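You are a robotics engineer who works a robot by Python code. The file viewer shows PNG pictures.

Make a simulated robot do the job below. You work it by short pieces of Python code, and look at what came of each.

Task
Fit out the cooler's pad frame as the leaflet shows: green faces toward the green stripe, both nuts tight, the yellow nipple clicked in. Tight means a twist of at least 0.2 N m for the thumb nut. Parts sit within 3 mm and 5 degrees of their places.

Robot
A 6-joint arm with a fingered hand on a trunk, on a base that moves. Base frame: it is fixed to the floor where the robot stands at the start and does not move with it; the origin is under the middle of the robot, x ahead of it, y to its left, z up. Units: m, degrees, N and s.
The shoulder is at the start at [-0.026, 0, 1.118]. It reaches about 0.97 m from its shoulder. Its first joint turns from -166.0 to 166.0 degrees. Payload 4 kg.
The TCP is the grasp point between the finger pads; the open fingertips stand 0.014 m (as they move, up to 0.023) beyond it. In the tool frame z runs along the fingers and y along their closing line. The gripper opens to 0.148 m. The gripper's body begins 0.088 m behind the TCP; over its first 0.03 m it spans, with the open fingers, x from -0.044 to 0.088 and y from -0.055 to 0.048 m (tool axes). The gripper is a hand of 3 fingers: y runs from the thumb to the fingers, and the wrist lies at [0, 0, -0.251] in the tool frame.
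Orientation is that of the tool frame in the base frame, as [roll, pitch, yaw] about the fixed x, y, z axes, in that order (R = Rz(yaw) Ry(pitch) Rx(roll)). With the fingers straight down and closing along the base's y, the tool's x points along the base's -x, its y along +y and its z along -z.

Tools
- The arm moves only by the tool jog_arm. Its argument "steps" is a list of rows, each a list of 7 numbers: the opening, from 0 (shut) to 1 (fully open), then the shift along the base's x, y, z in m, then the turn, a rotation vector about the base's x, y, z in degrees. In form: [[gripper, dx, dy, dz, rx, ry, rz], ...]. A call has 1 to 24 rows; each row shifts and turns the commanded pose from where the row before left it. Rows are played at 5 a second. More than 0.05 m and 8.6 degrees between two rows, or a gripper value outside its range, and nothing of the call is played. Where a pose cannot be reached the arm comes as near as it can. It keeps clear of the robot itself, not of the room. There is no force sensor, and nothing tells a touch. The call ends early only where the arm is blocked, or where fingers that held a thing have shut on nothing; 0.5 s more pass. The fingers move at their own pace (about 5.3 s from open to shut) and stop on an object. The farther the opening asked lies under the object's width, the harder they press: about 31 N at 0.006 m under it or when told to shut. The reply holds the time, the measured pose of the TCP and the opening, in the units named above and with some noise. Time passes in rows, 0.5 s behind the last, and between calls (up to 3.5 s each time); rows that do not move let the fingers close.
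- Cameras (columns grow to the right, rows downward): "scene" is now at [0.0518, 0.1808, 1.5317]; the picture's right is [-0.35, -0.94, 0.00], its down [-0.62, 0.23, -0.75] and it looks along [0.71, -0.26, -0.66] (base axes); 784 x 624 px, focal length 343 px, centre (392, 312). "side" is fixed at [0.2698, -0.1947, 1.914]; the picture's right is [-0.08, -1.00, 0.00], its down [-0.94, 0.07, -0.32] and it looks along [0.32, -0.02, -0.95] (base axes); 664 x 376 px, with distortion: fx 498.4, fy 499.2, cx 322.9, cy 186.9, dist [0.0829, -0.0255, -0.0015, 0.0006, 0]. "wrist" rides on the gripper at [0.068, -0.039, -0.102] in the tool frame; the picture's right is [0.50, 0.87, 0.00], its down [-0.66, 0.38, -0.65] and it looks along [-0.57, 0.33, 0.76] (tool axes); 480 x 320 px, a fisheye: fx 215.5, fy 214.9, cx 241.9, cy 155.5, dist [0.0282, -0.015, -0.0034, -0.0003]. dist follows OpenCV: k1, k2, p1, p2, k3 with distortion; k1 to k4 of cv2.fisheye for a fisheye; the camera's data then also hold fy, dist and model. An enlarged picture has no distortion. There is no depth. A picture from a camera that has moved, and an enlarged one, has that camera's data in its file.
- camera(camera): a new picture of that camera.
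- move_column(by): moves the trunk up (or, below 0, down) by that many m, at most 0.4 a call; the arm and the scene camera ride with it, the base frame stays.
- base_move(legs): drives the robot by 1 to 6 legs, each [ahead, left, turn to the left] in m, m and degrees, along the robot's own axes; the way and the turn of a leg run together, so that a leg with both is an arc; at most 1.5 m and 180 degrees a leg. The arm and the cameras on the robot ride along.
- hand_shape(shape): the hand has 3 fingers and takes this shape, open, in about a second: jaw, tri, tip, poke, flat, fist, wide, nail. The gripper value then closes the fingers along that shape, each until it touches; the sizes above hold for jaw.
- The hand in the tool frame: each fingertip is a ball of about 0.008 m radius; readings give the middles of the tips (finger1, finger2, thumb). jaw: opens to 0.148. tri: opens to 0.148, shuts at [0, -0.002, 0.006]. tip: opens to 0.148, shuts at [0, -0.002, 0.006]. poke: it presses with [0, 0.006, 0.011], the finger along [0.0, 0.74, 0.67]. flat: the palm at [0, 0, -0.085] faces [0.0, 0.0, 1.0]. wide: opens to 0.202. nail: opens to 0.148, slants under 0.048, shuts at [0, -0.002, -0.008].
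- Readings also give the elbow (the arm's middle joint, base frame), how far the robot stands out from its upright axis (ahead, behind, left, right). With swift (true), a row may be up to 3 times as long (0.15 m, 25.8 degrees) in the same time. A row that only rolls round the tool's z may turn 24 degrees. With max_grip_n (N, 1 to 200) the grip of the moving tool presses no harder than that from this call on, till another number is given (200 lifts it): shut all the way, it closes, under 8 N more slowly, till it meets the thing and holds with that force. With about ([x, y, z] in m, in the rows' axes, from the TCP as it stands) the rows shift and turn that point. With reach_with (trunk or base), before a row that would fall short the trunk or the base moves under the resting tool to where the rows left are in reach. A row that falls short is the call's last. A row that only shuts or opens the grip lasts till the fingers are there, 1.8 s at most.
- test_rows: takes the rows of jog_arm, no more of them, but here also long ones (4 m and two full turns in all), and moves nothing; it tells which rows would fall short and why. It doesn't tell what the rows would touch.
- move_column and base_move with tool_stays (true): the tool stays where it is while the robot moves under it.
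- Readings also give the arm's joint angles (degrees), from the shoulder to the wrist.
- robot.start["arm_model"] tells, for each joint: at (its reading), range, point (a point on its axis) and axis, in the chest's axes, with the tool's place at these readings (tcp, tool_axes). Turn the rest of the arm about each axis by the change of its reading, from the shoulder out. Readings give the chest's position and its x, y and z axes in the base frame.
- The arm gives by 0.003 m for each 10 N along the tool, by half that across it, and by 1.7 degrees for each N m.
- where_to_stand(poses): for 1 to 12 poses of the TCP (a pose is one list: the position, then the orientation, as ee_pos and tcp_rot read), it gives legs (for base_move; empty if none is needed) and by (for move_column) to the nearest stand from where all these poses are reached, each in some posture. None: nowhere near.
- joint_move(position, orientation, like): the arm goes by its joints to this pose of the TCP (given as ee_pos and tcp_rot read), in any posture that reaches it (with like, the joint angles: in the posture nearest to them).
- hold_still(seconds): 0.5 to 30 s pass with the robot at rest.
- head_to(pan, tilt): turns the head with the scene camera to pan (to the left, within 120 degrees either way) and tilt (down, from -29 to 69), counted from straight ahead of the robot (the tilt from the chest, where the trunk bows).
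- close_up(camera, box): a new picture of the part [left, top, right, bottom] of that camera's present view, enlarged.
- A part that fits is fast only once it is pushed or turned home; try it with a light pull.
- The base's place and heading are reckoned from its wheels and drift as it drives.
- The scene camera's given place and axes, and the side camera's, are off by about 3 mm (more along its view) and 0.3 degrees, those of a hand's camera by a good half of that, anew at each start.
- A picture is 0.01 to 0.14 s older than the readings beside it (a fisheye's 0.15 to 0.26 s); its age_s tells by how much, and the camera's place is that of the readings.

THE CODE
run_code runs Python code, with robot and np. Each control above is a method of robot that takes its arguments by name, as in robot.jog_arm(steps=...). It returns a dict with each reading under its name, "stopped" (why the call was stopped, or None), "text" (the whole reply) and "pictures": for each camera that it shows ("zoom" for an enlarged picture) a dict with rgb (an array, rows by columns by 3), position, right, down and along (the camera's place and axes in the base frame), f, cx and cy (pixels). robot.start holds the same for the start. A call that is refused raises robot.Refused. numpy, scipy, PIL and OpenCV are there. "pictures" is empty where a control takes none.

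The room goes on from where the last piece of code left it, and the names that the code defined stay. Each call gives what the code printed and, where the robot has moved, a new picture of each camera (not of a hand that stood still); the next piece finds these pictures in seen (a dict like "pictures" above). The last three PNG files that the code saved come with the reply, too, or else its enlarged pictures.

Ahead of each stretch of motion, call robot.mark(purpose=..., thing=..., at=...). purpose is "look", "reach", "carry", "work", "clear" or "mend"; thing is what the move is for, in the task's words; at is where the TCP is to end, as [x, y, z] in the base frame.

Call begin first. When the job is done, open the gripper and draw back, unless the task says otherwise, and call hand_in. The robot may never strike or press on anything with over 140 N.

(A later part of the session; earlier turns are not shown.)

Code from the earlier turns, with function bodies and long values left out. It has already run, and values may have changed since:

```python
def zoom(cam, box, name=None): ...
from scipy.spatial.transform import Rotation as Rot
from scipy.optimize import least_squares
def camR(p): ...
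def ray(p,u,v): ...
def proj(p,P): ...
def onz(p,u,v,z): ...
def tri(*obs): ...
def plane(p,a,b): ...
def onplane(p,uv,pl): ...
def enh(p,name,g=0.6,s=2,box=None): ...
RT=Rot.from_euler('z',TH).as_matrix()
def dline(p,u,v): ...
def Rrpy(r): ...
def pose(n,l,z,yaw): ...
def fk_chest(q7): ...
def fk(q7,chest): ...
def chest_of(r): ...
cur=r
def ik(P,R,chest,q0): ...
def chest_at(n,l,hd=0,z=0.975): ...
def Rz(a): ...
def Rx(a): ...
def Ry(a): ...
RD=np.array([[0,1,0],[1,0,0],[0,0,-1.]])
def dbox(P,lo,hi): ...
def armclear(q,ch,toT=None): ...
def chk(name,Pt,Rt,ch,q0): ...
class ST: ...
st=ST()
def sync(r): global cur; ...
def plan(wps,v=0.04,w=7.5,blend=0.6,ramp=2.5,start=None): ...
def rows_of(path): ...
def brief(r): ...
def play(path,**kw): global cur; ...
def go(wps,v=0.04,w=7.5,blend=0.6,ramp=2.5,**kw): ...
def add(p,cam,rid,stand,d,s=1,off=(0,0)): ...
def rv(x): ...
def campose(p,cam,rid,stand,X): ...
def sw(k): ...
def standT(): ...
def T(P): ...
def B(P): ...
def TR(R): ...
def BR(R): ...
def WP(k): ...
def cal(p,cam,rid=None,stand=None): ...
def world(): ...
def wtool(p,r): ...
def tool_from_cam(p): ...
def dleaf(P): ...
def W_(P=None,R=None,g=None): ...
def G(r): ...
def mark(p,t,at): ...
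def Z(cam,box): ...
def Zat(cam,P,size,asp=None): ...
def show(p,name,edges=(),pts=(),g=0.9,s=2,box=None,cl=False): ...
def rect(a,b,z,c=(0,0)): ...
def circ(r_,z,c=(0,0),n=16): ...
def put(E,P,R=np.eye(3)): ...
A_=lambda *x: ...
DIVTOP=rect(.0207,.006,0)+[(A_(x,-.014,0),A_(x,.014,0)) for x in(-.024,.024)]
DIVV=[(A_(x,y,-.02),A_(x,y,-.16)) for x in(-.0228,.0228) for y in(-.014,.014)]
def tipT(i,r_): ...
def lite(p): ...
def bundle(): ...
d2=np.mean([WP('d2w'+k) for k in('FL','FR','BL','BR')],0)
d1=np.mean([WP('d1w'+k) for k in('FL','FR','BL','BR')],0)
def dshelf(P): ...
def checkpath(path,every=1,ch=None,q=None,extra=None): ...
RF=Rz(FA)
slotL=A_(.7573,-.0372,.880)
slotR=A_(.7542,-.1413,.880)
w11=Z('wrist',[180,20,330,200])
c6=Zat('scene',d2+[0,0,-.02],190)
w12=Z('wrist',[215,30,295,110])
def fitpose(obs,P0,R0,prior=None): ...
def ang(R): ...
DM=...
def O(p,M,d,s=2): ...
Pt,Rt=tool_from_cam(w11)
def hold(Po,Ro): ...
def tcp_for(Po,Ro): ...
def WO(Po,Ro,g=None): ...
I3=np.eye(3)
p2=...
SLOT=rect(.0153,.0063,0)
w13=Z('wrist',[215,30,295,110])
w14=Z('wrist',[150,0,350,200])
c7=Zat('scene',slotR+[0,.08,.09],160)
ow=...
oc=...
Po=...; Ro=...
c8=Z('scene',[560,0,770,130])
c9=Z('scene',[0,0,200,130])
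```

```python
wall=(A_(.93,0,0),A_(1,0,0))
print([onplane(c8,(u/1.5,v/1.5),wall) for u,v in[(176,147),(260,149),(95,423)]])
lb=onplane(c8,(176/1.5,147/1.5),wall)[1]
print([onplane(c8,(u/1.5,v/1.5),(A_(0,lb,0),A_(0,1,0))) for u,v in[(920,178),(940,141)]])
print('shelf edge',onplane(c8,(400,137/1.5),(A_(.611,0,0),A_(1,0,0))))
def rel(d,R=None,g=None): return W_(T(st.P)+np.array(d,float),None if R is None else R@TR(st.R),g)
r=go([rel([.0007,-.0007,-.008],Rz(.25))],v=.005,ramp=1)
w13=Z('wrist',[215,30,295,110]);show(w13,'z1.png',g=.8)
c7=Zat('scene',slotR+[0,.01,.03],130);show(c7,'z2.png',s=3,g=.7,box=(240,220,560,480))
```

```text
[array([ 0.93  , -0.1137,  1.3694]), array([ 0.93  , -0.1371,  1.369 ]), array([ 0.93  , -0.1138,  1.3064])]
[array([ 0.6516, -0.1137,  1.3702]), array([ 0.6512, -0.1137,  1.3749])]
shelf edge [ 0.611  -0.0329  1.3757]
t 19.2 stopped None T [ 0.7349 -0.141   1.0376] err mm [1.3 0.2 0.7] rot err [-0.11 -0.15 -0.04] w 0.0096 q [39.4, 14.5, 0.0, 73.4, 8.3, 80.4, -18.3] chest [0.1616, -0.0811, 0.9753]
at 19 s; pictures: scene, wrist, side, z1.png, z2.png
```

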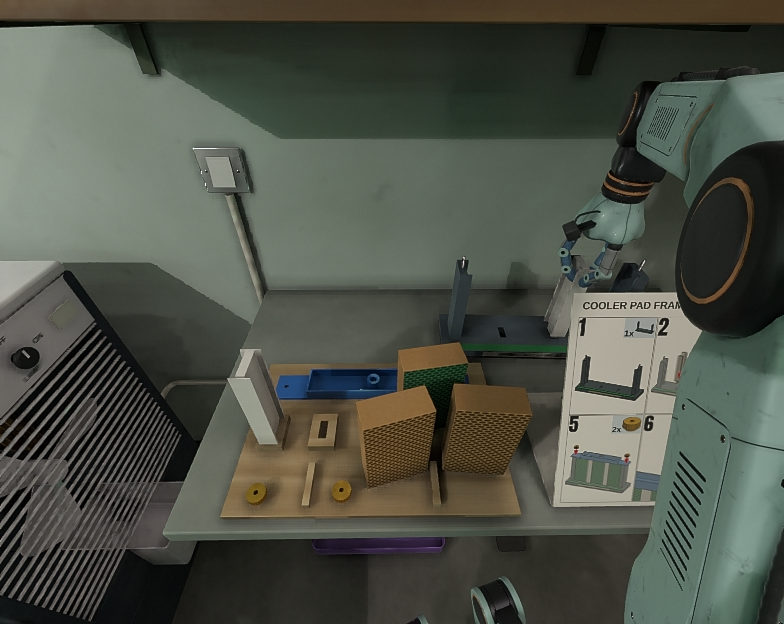

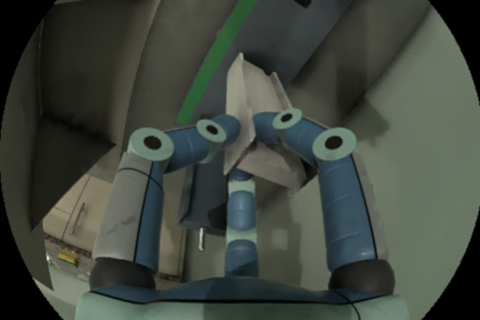

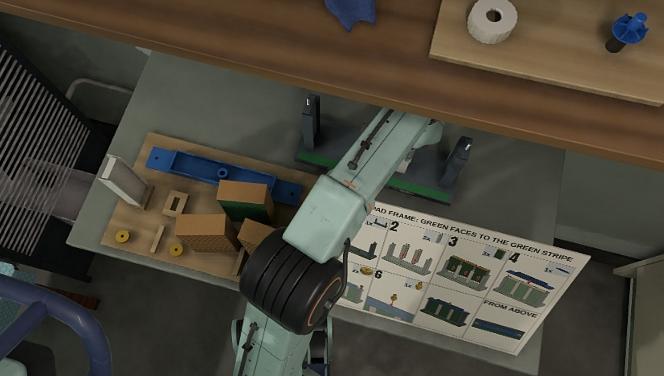

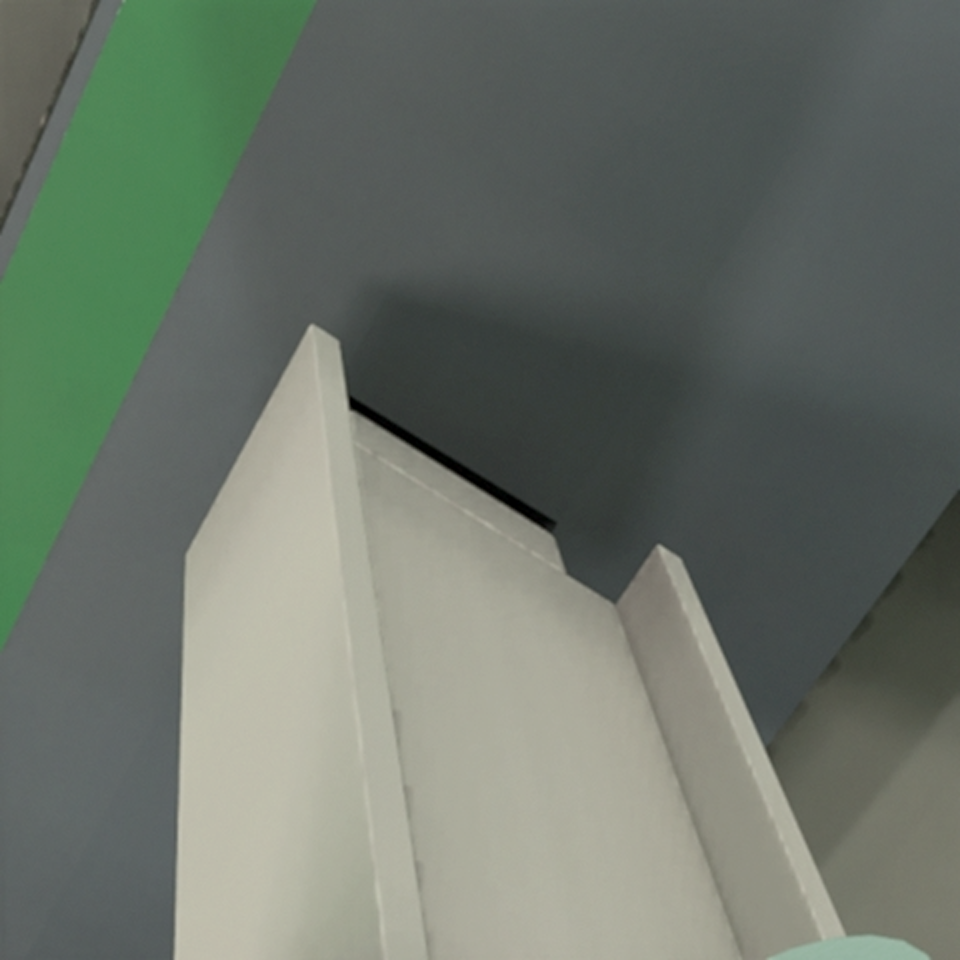

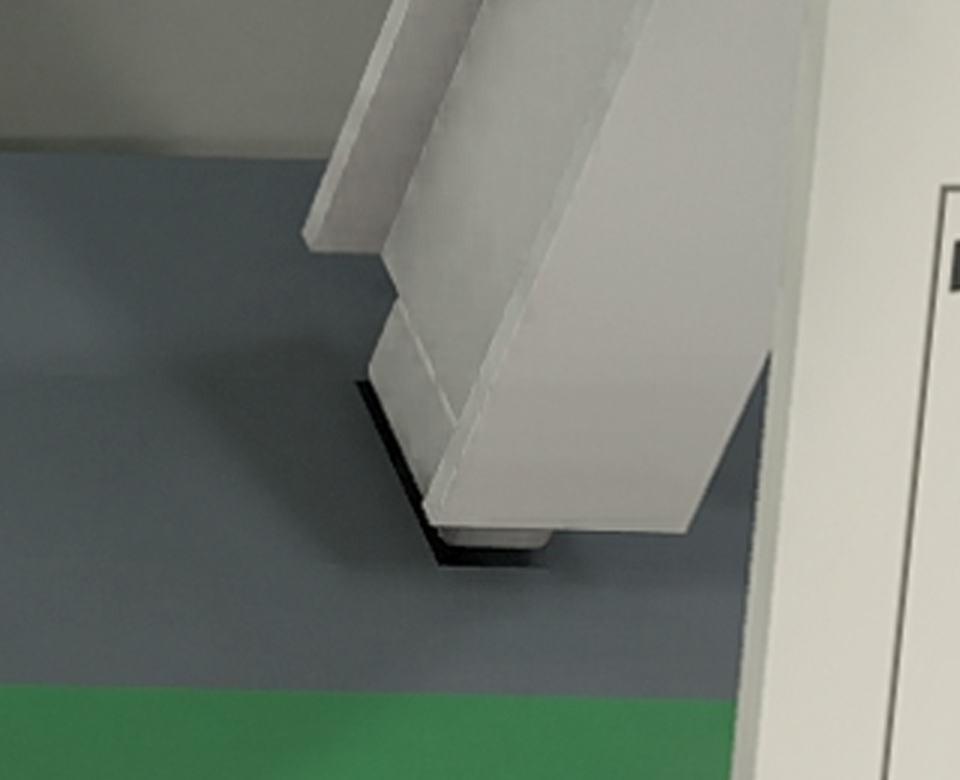

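```python
def dshelf(P): return np.minimum(dbox(P,[0.608,-0.7,1.375],[0.96,0.69,1.402]),dbox(P,[0.648,-0.140,1.369],[0.96,-0.111,1.38]))
mark('work','divider',T(st.P)+[0,0,-.0175])
r=go([rel([0,0,-.0175])],v=.004,ramp=1)
w13=Z('wrist',[215,30,295,110]);show(w13,'z1.png',g=.8)
c7=Zat('scene',slotR+[0,.01,.03],130);show(c7,'z2.png',s=3,g=.7,box=(240,220,560,480))
```

```text
t 20.6 stopped None T [ 0.7359 -0.143   1.0229] err mm [ 2.3 -1.8  3.5] rot err [-0.22 -0.25 -0.14] w 0.0096 q [39.3, 14.5, 0.0, 75.8, 8.4, 77.8, -18.6] chest [0.1612, -0.0808, 0.9753]
at 21 s; pictures: scene, wrist, side, z1.png, z2.png
```

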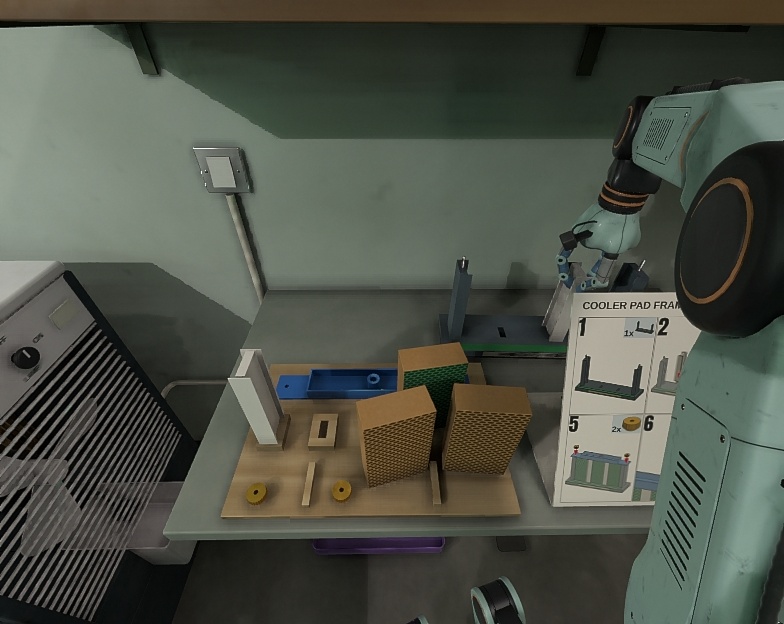

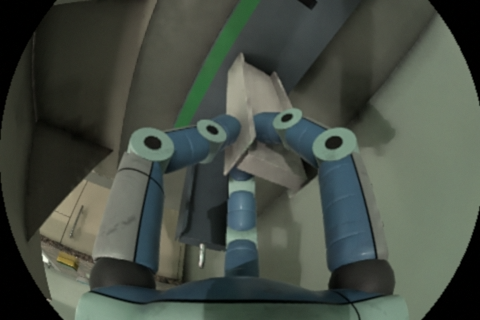

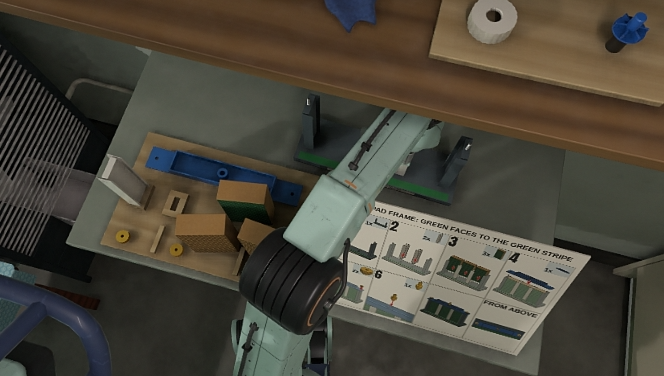

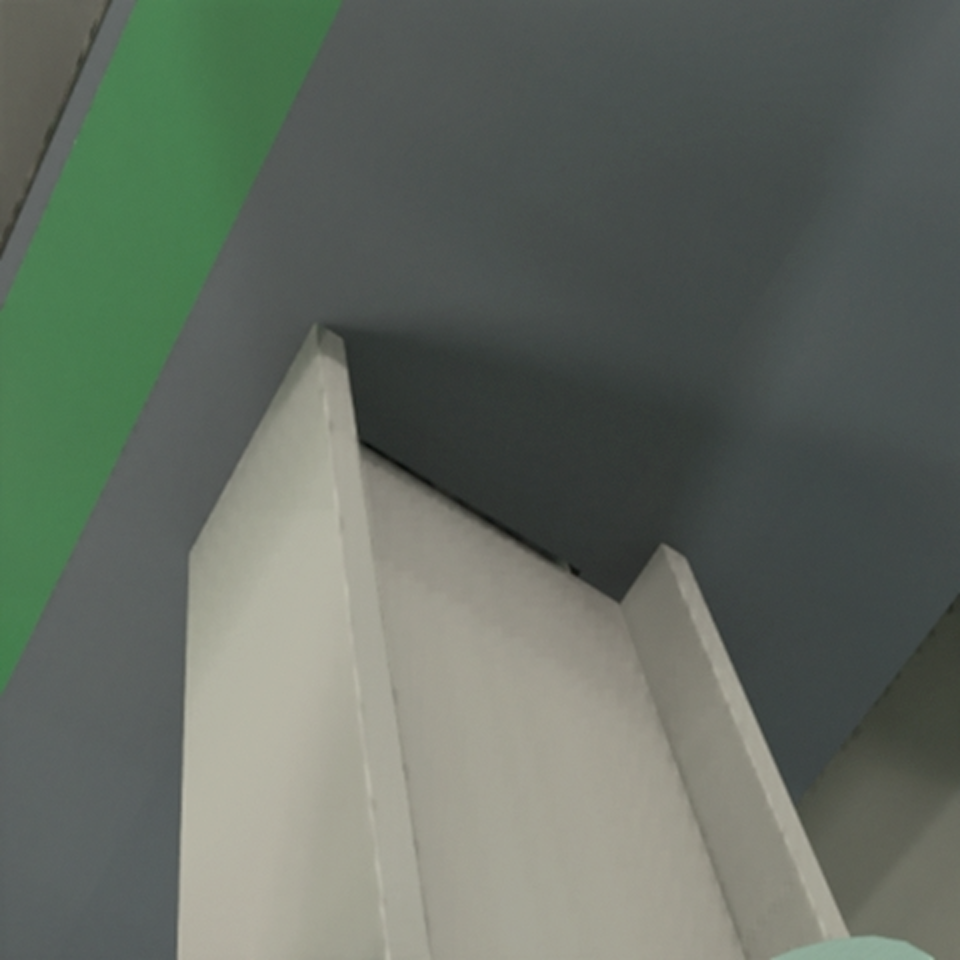

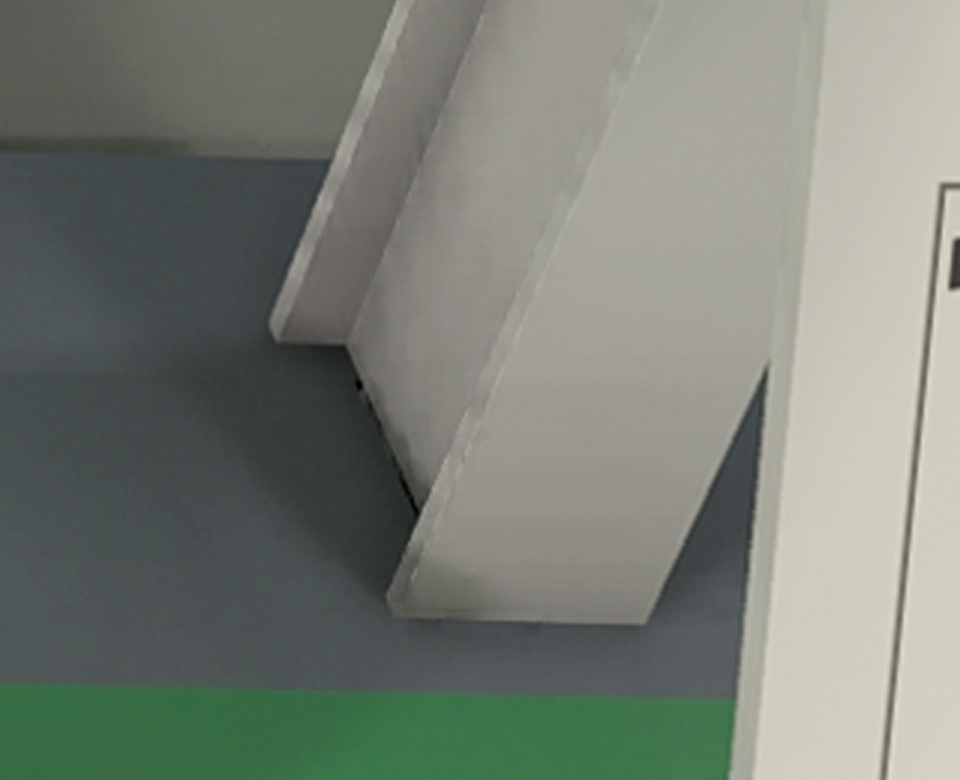

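```python
r=go([rel([0,0,-.0025])],v=.003,ramp=0.5)
c7a=Zat('scene',slotR+[0,.01,.03],130);show(c7a,'z1.png',s=3,g=.7,box=(240,220,560,480))
r=go([rel([0,0,.008])],v=.004,ramp=1)
c7b=Zat('scene',slotR+[0,.01,.03],130);show(c7b,'z2.png',s=3,g=.7,box=(240,220,560,480))
```

```text
t 21.3 stopped None T [ 0.7359 -0.1427  1.0227] err mm [ 2.4 -1.6  5.8] rot err [-0.12 -0.45 -0.14] w 0.01 q [39.2, 14.5, 0.0, 75.9, 8.3, 77.6, -18.5] chest [0.1609, -0.0807, 0.9753]
t 22.3 stopped None T [ 0.7352 -0.1425  1.0267] err mm [ 1.6 -1.3  1.8] rot err [-0.11 -0.15 -0.14] w 0.0099 q [39.3, 14.6, 0.0, 75.2, 8.3, 78.5, -18.4] chest [0.1616, -0.0811, 0.9752]
at 22 s; pictures: scene, wrist, side, z1.png, z2.png
```

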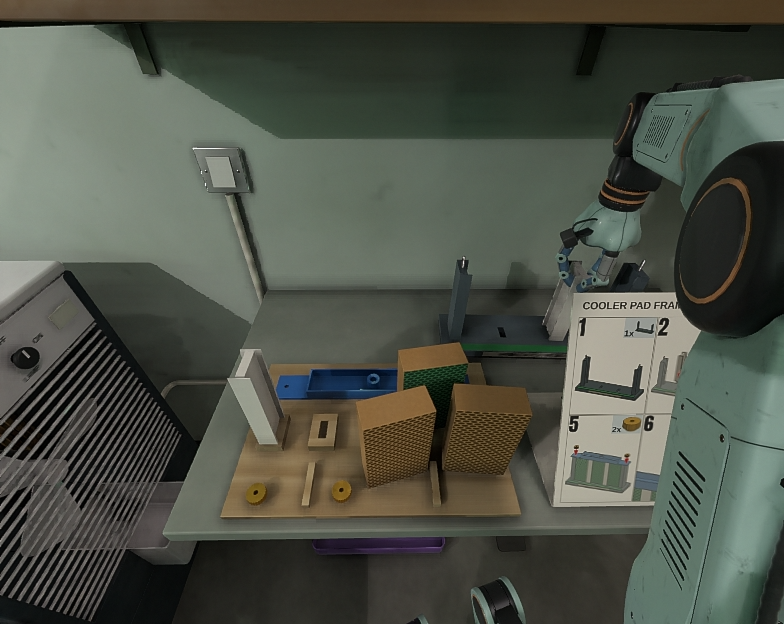

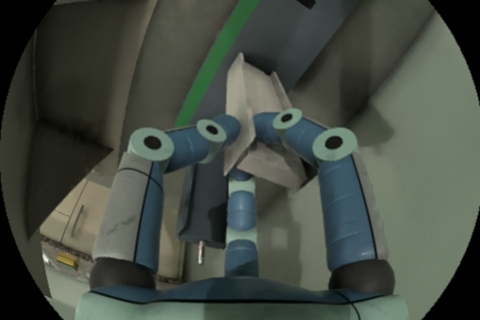

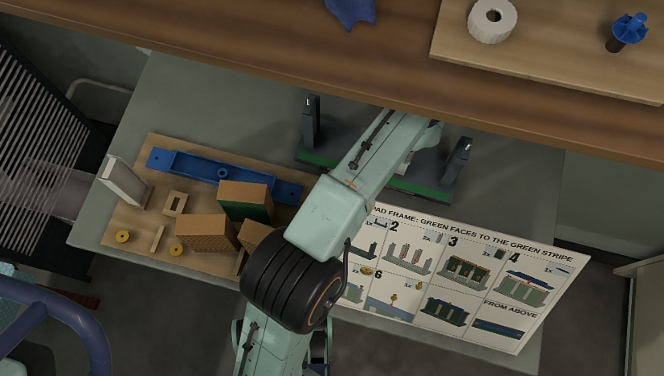

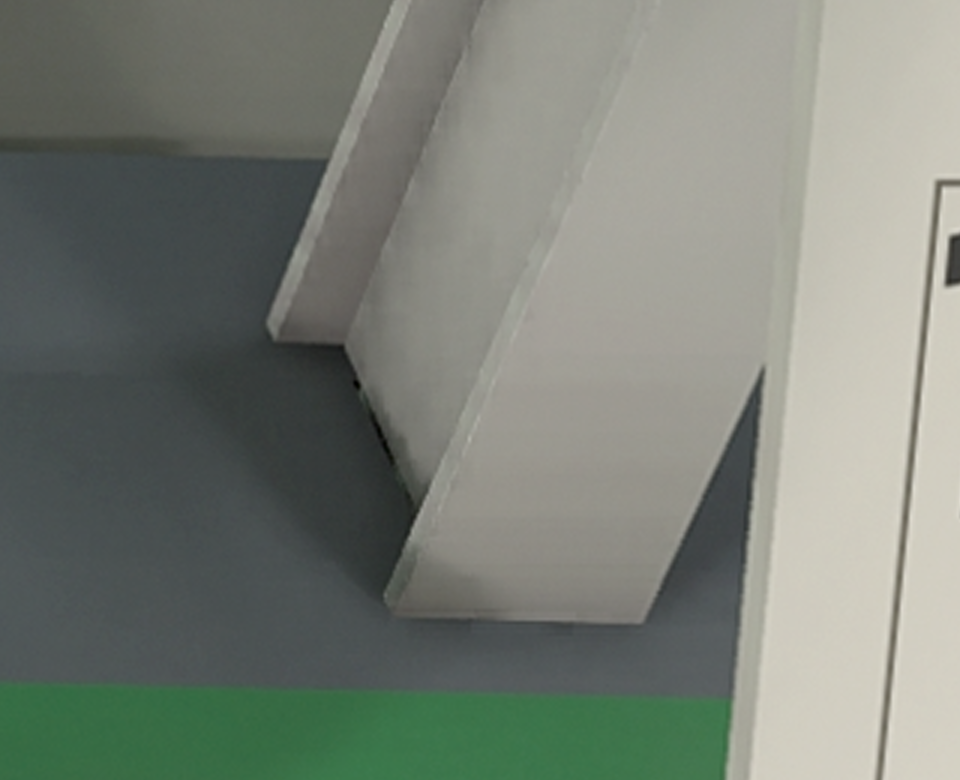

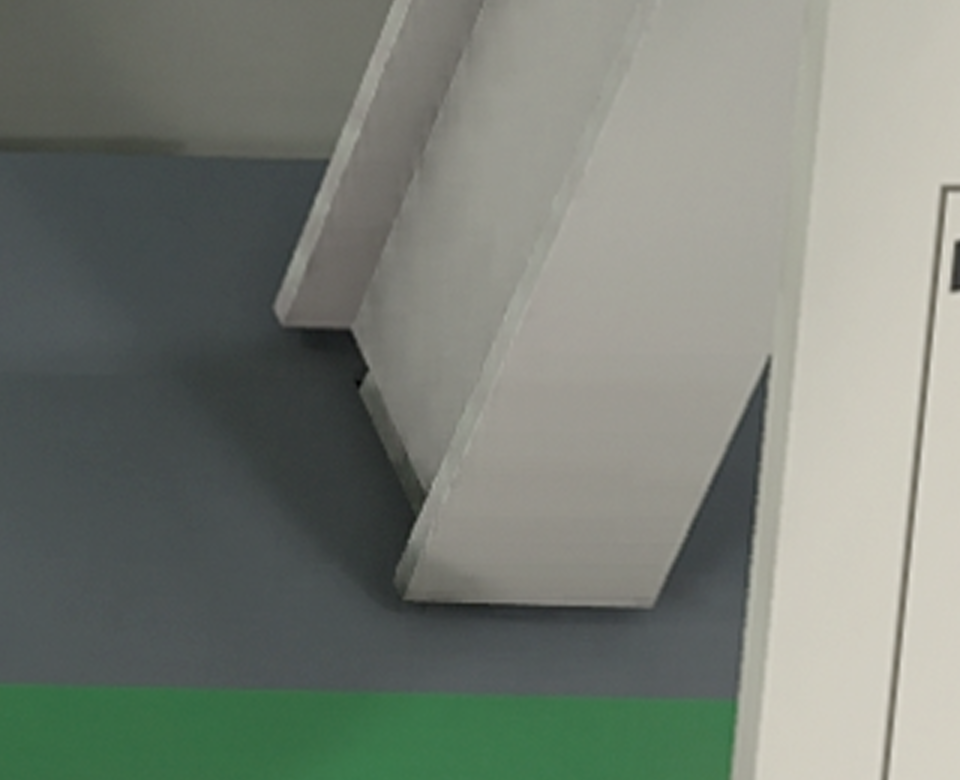

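```python
p=plan([rel([0,0,-.0045])],v=.003,ramp=.5);p+=[(p[-1][0],p[-1][1],G(.033))]
r=play(p)
gp=d1+[-0.0205-.0018,0.0004,-0.012]
mark('reach','second divider',gp)
g0=T(st.P)
p=plan([W_(g0+[-.03,0,.022]),W_([.69,-.10,1.058],RD),W_([.67,.03,1.06]),W_([.58,.24,1.068],None,G(.026)),W_(gp+[0,0,.035],Rz(.4)@RD,G(.025))],v=.042,blend=.45)
checkpath(p,2)
r=play(p)
w9b=Z('wrist',[180,35,330,200]);Pt,Rt=tool_from_cam(w9b);print(Pt,cur['fingertips'])
tips=[Pt+Rt@np.array(t) for t in cur['fingertips']]
show(w9b,'z1.png',put(DIVTOP+DIVV,d1,Rz(.5)),tips,1.1)
sF2=Z('side',[325,110,485,200]);show(sF2,'z2.png',put(DIVTOP,slotR+[0,0,.159],RF),g=.7)
```

```text
t 23.8 stopped None T [ 0.7359 -0.1419  1.0212] err mm [ 2.4 -0.7  0.8] rot err [-0.11 -0.15 -0.14] w 0.0516 q [39.1, 14.6, 0.0, 76.0, 8.3, 77.6, -18.4] chest [0.1616, -0.0811, 0.9752]
0 [ 0.727 -0.141  1.025] [ 39.  13.  77.   8.  78. -19.] ok [0.039, 0.03, 0.132] hand 0.068 
2 [ 0.693 -0.108  1.053] [ 37.   7.  81.   7.  82. -17.] ok [0.021, 0.011, 0.153] hand 0.049 
4 [ 0.679 -0.027  1.059] [26.  3. 85.  5. 82. -7.] ok [0.017, 0.008, 0.158] hand 0.047 
6 [0.66  0.053 1.061] [15. -0. 87.  3. 81.  5.] ok [0.017, 0.008, 0.164] hand 0.062 
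8 [0.627 0.129 1.064] [ 2. -3. 90.  0. 81. 18.] ok [0.018, 0.035, 0.194] hand 0.101 
10 [0.595 0.206 1.067] [-11.  -2.  89.  -2.  81.  31.] ok [0.021, 0.066, 0.235] hand 0.099 
12 [0.559 0.281 1.067] [-23.   0.  87.  -5.  82.  44.] ok [0.025, 0.097, 0.273] hand 0.106 
14 [0.523 0.353 1.067] [-34.   5.  81.  -7.  84.  54.] ok [0.049, 0.129, 0.298] hand 0.122 
16 [0.508 0.382 1.066] [-38.   8.  78.  -7.  84.  58.] ok [0.061, 0.142, 0.304] hand 0.131 
t 27.7 stopped None T [0.5117 0.3808 1.0687] err mm [ 3.4 -1.6  2.5] rot err [ 0.1  -0.2  -0.07] w 0.0349 q [-37.7, 7.4, 0.0, 78.6, -7.5, 84.4, 57.6] chest [0.1615, -0.0812, 0.9753]
[0.5117 0.3807 1.0669] [[0.0218, 0.0128, 0.0062], [-0.022, 0.0131, 0.0058], [0.0013, -0.0267, 0.0066]]
at 28 s; pictures: scene, wrist, side, z1.png, z2.png
```

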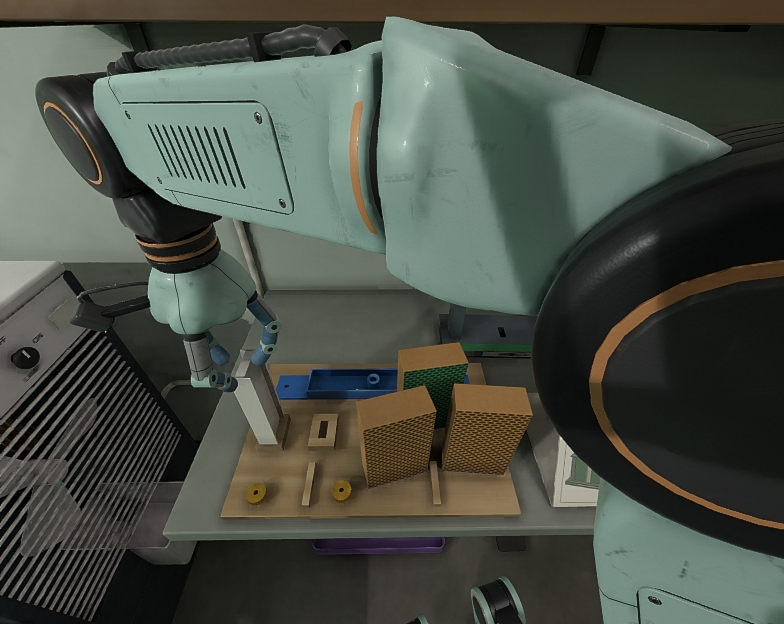

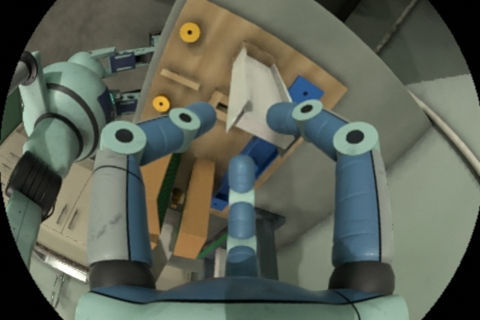

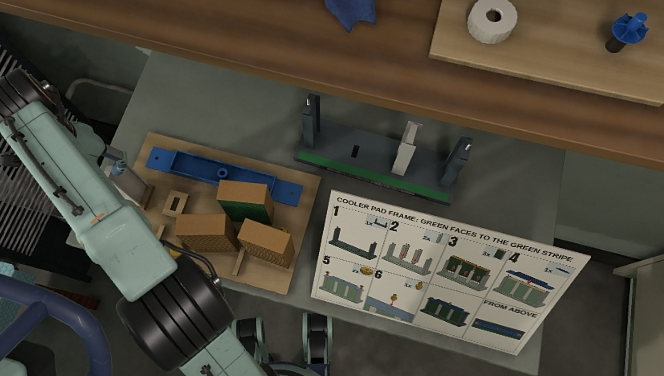

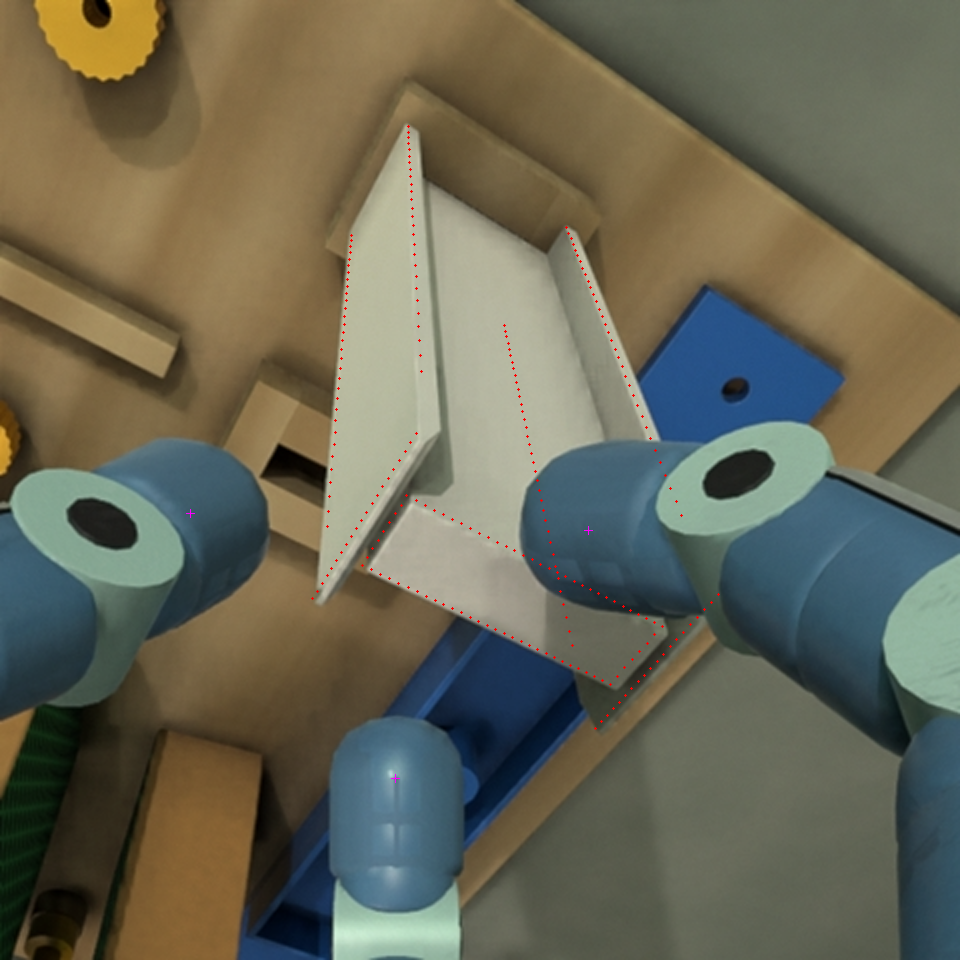

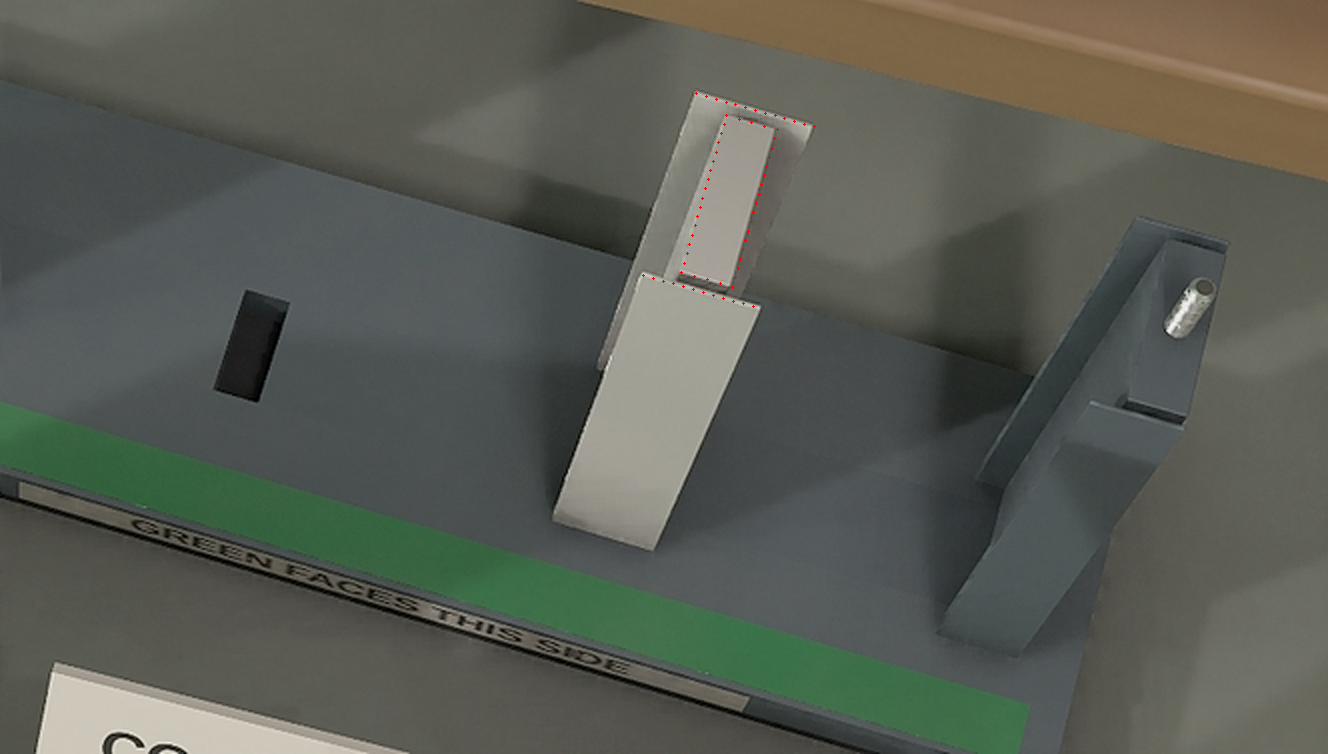

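```python
st.P=st.P+RT@A_(.0023,-.0009,.0007)
gp=d1+[-0.0203,-0.0003,-0.0125]
path=plan([W_(gp,Rz(0.4)@RD,G(0.022))],v=0.02,ramp=2)
path+=[(path[-1][0],path[-1][1],0.0)]*2
r=play(path,max_grip_n=15);print(r['fingertips'])
mark('carry','second divider',slotL*[1,1,0]+[-.02,0,1.024])
r=go([rel([0,0,.032])],v=.014,ramp=1.5,max_grip_n=22);print(r['fingertips'])
w11=Z('wrist',[180,20,330,200]);show(w11,'z1.png',g=1.1)
c6=Zat('scene',d1+[0,0,-.03],190);show(c6,'z2.png',s=1.5)
w12=Z('wrist',[215,30,295,110]);show(w12,'z3.png',g=1.1)
```

```text
t 30.3 stopped None T [0.5099 0.3819 1.0309] err mm [-0.3  0.3  0.2] rot err [ 0.1  -0.2  -0.07] w 0.0082 q [-37.2, 7.7, 0.0, 84.3, -7.5, 78.3, 57.8] chest [0.1616, -0.0811, 0.9753]
[[0.0103, 0.0057, 0.0062], [-0.0109, 0.0064, 0.0058], [-0.0002, -0.0098, 0.0046]]
t 31.4 stopped None T [0.5101 0.3816 1.0634] err mm [-0.2 -0.1  0.7] rot err [ 0.2  -0.2  -0.07] w 0.0085 q [-37.8, 7.4, 0.0, 79.3, -7.4, 83.6, 57.7] chest [0.1616, -0.0811, 0.9753]
[[0.0117, 0.0061, 0.0063], [-0.0111, 0.0059, 0.0068], [0.0001, -0.009, 0.005]]
at 31 s; pictures: scene, wrist, side, z1.png, z2.png, z3.png
```

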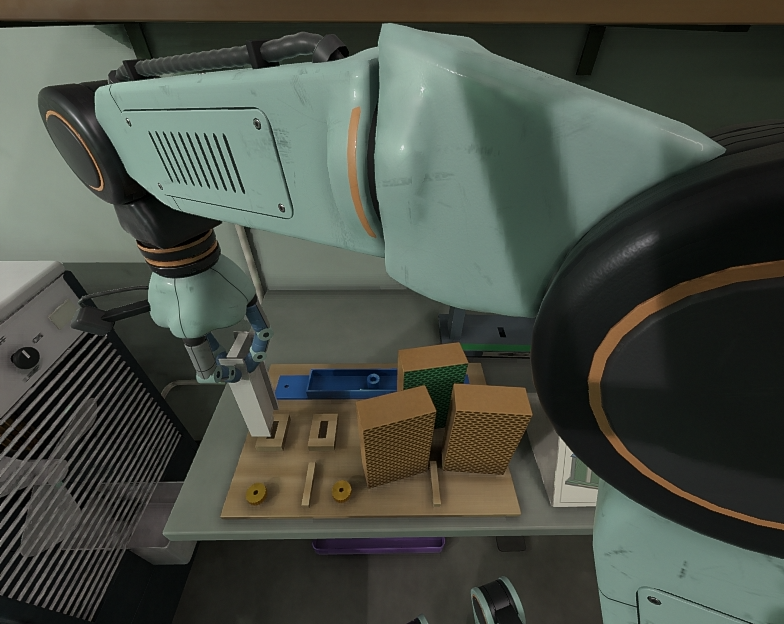

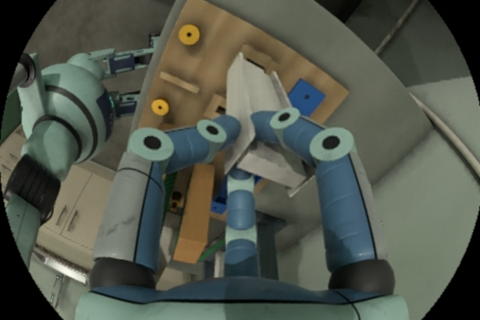

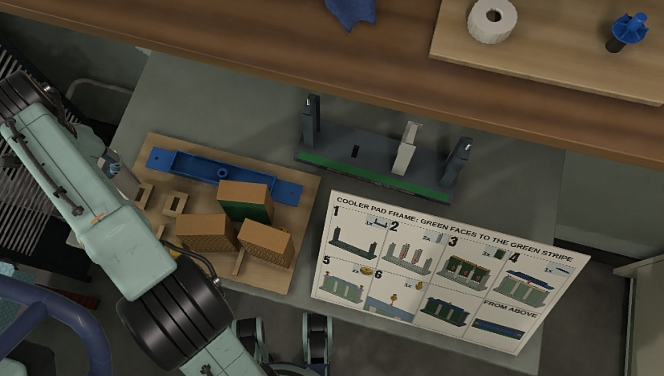

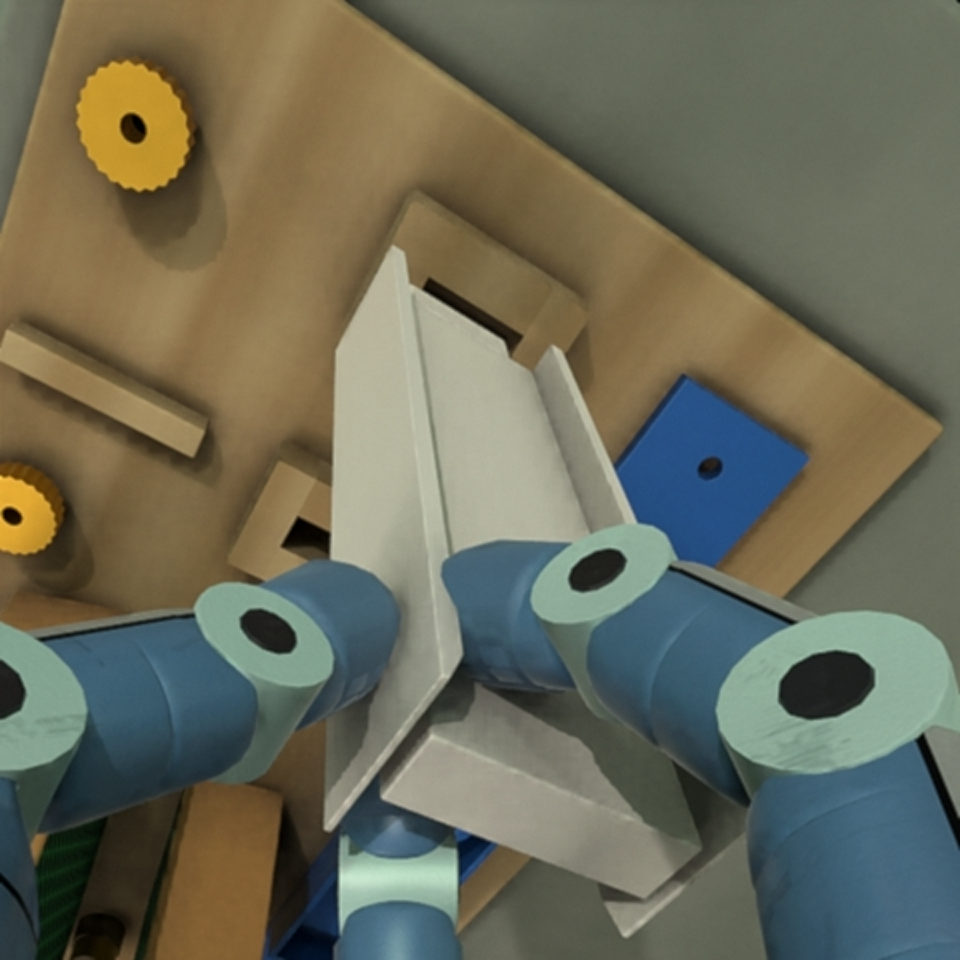

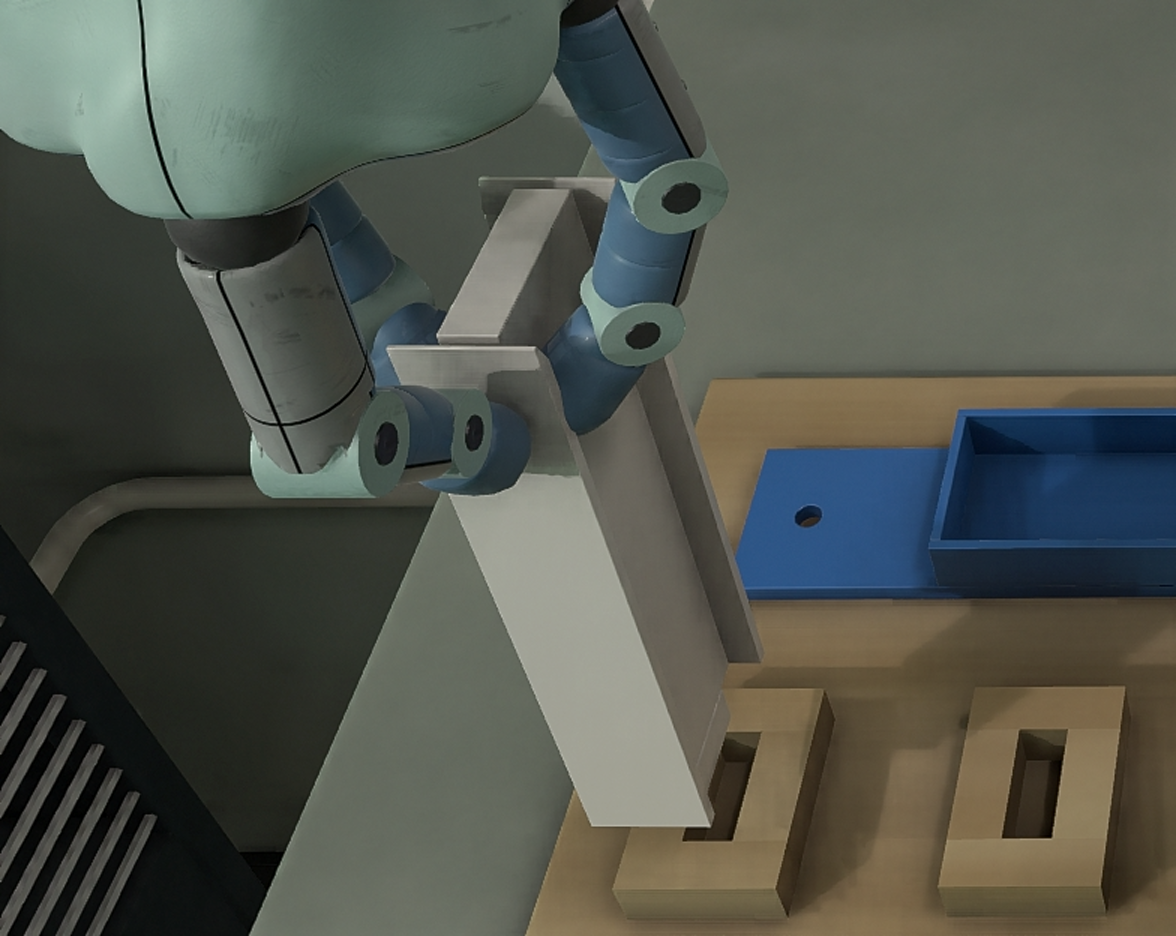

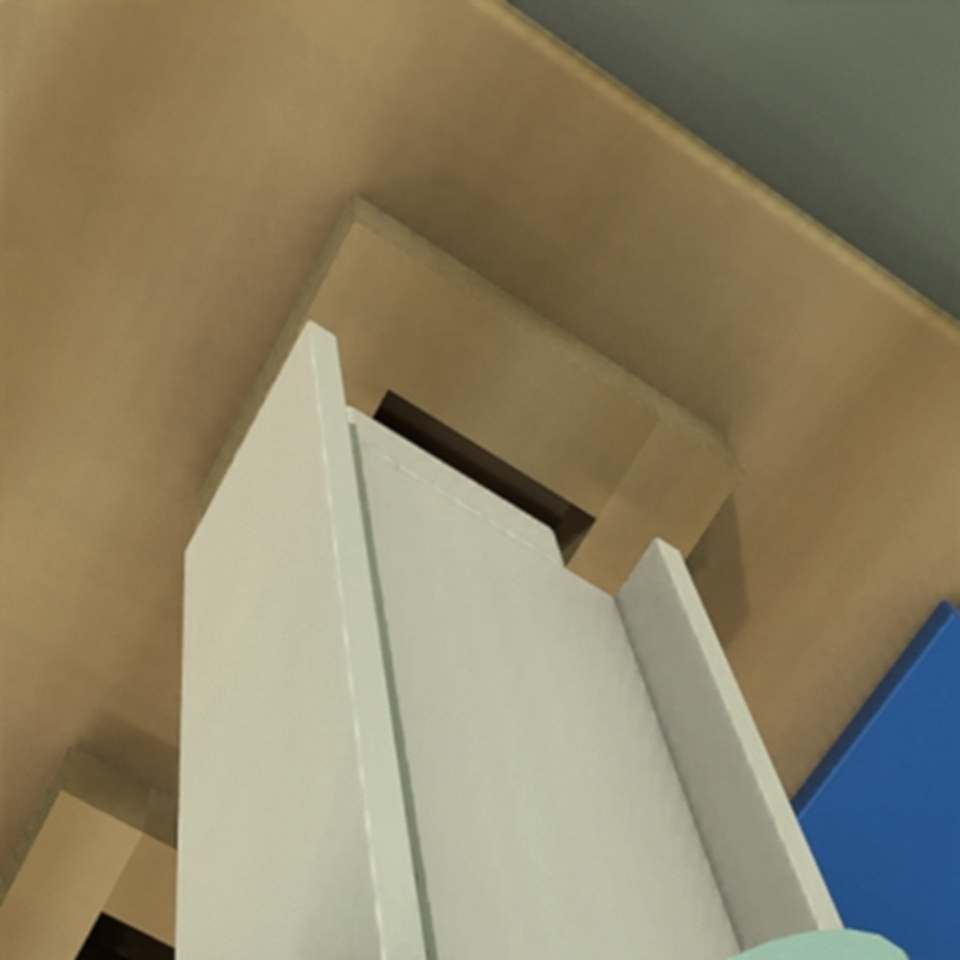

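```python
ow=O(w11,DM,{'wFL':(434,727),'wFR':(382,793),'wBR':(648,898),'wBL':(701,846),'fFR':(325,828),'fFL':(446,674),'fBR':(627,938)})+O(w12,DM,{'bFL':(310,320),'bFR':(185,552),'bBL':(681,553),'iBL':(615,595),'tBL':(565,566)})
oc=O(c6,DM,{'wBL':(514,189),'wBR':(570,189),'wFR':(499,336),'wFL':(438,335),'fBL':(479,178),'fFR':(535,348),'fFL':(387,347),'bFL':(592,826),'bFR':(711,826)},1.5)
for ob in (ow,oc,ow+oc):
    Po,Ro=fitpose(ob,d1+[0,0,.033],np.eye(3));print(Po,ang(Ro),'bottom',Po+Ro@[0,0,-.16])
hold(Po,Ro)
slotL=A_(.7578,-.0378,.8782);slotR=A_(.7548,-.1418,.8782)
p2=plan([WO([.62,.335,1.076],I3),WO([.688,.27,1.075],I3),WO([.695,.18,1.065],I3),WO([.697,.035,1.064],RF),WO([.745,-.025,1.062],RF),WO(slotL+[0,0,.1765],RF)],v=.035)
checkpath(p2,3)
r=play(p2)
w13=Z('wrist',[215,30,295,110]);show(w13,'z1.png',g=.8)
c7=Zat('scene',slotL+[0,.01,.03],130);show(c7,'z2.png',s=3,g=.7,box=(240,220,560,480))
```

```text
res mm [0.4 0.3 0.3 0.5 0.1 0.5 0.2 0.2 0.1 0.8 0.3 0.8]
[0.5304 0.3842 1.0773] [ 0.18  2.69 -0.23] bottom [0.5229 0.3847 0.9175]
res mm [0.2 0.2 0.1 0.2 0.  0.2 0.  0.1 0.1]
[0.5318 0.3819 1.0761] [0.51 2.69 0.01] bottom [0.5243 0.3833 0.9163]
res mm [1.2 0.9 0.6 0.1 0.8 0.6 0.5 0.6 0.8 0.7 0.4 1.1 0.6 0.6 0.2 0.5 0.5 0.3 0.3 0.9 0.9]
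[0.532  0.3824 1.0753] [0.58 2.96 0.1 ] bottom [0.5238 0.384  0.9156]
0 [0.517 0.378 1.063] [-37.   8.  79.  -7.  84.  57.] ok [0.057, 0.135, 0.301] hand 0.13 
3 [0.592 0.336 1.062] [-27.   9.  75.  -8.  83.  47.] ok [0.024, 0.078, 0.276] hand 0.105 
6 [0.662 0.265 1.06 ] [-14.  11.  73.  -5.  83.  34.] ok [0.021, 0.02, 0.239] hand 0.105 
9 [0.674 0.167 1.052] [-2.  5. 82. -2. 79. 22.] ok [0.024, 0.018, 0.2] hand 0.114 
12 [0.676 0.065 1.05 ] [12.  1. 88.  2. 77.  9.] ok [0.025, 0.017, 0.161] hand 0.074 
15 [ 0.72  -0.019  1.047] [24.  7. 80.  5. 78. -3.] ok [0.025, 0.015, 0.15] hand 0.075 
17 [ 0.737 -0.038  1.041] [27. 10. 77.  5. 79. -5.] ok [0.029, 0.02, 0.146] hand 0.09 
t 35.5 stopped None T [ 0.7373 -0.0386  1.0423] err mm [ 0.6 -0.6  1.3] rot err [0.1  0.06 0.22] w 0.0085 q [26.8, 10.5, 0.0, 76.8, 5.2, 79.0, -5.7] chest [0.1615, -0.0811, 0.9753]
at 35 s; pictures: scene, wrist, side, z1.png, z2.png
```

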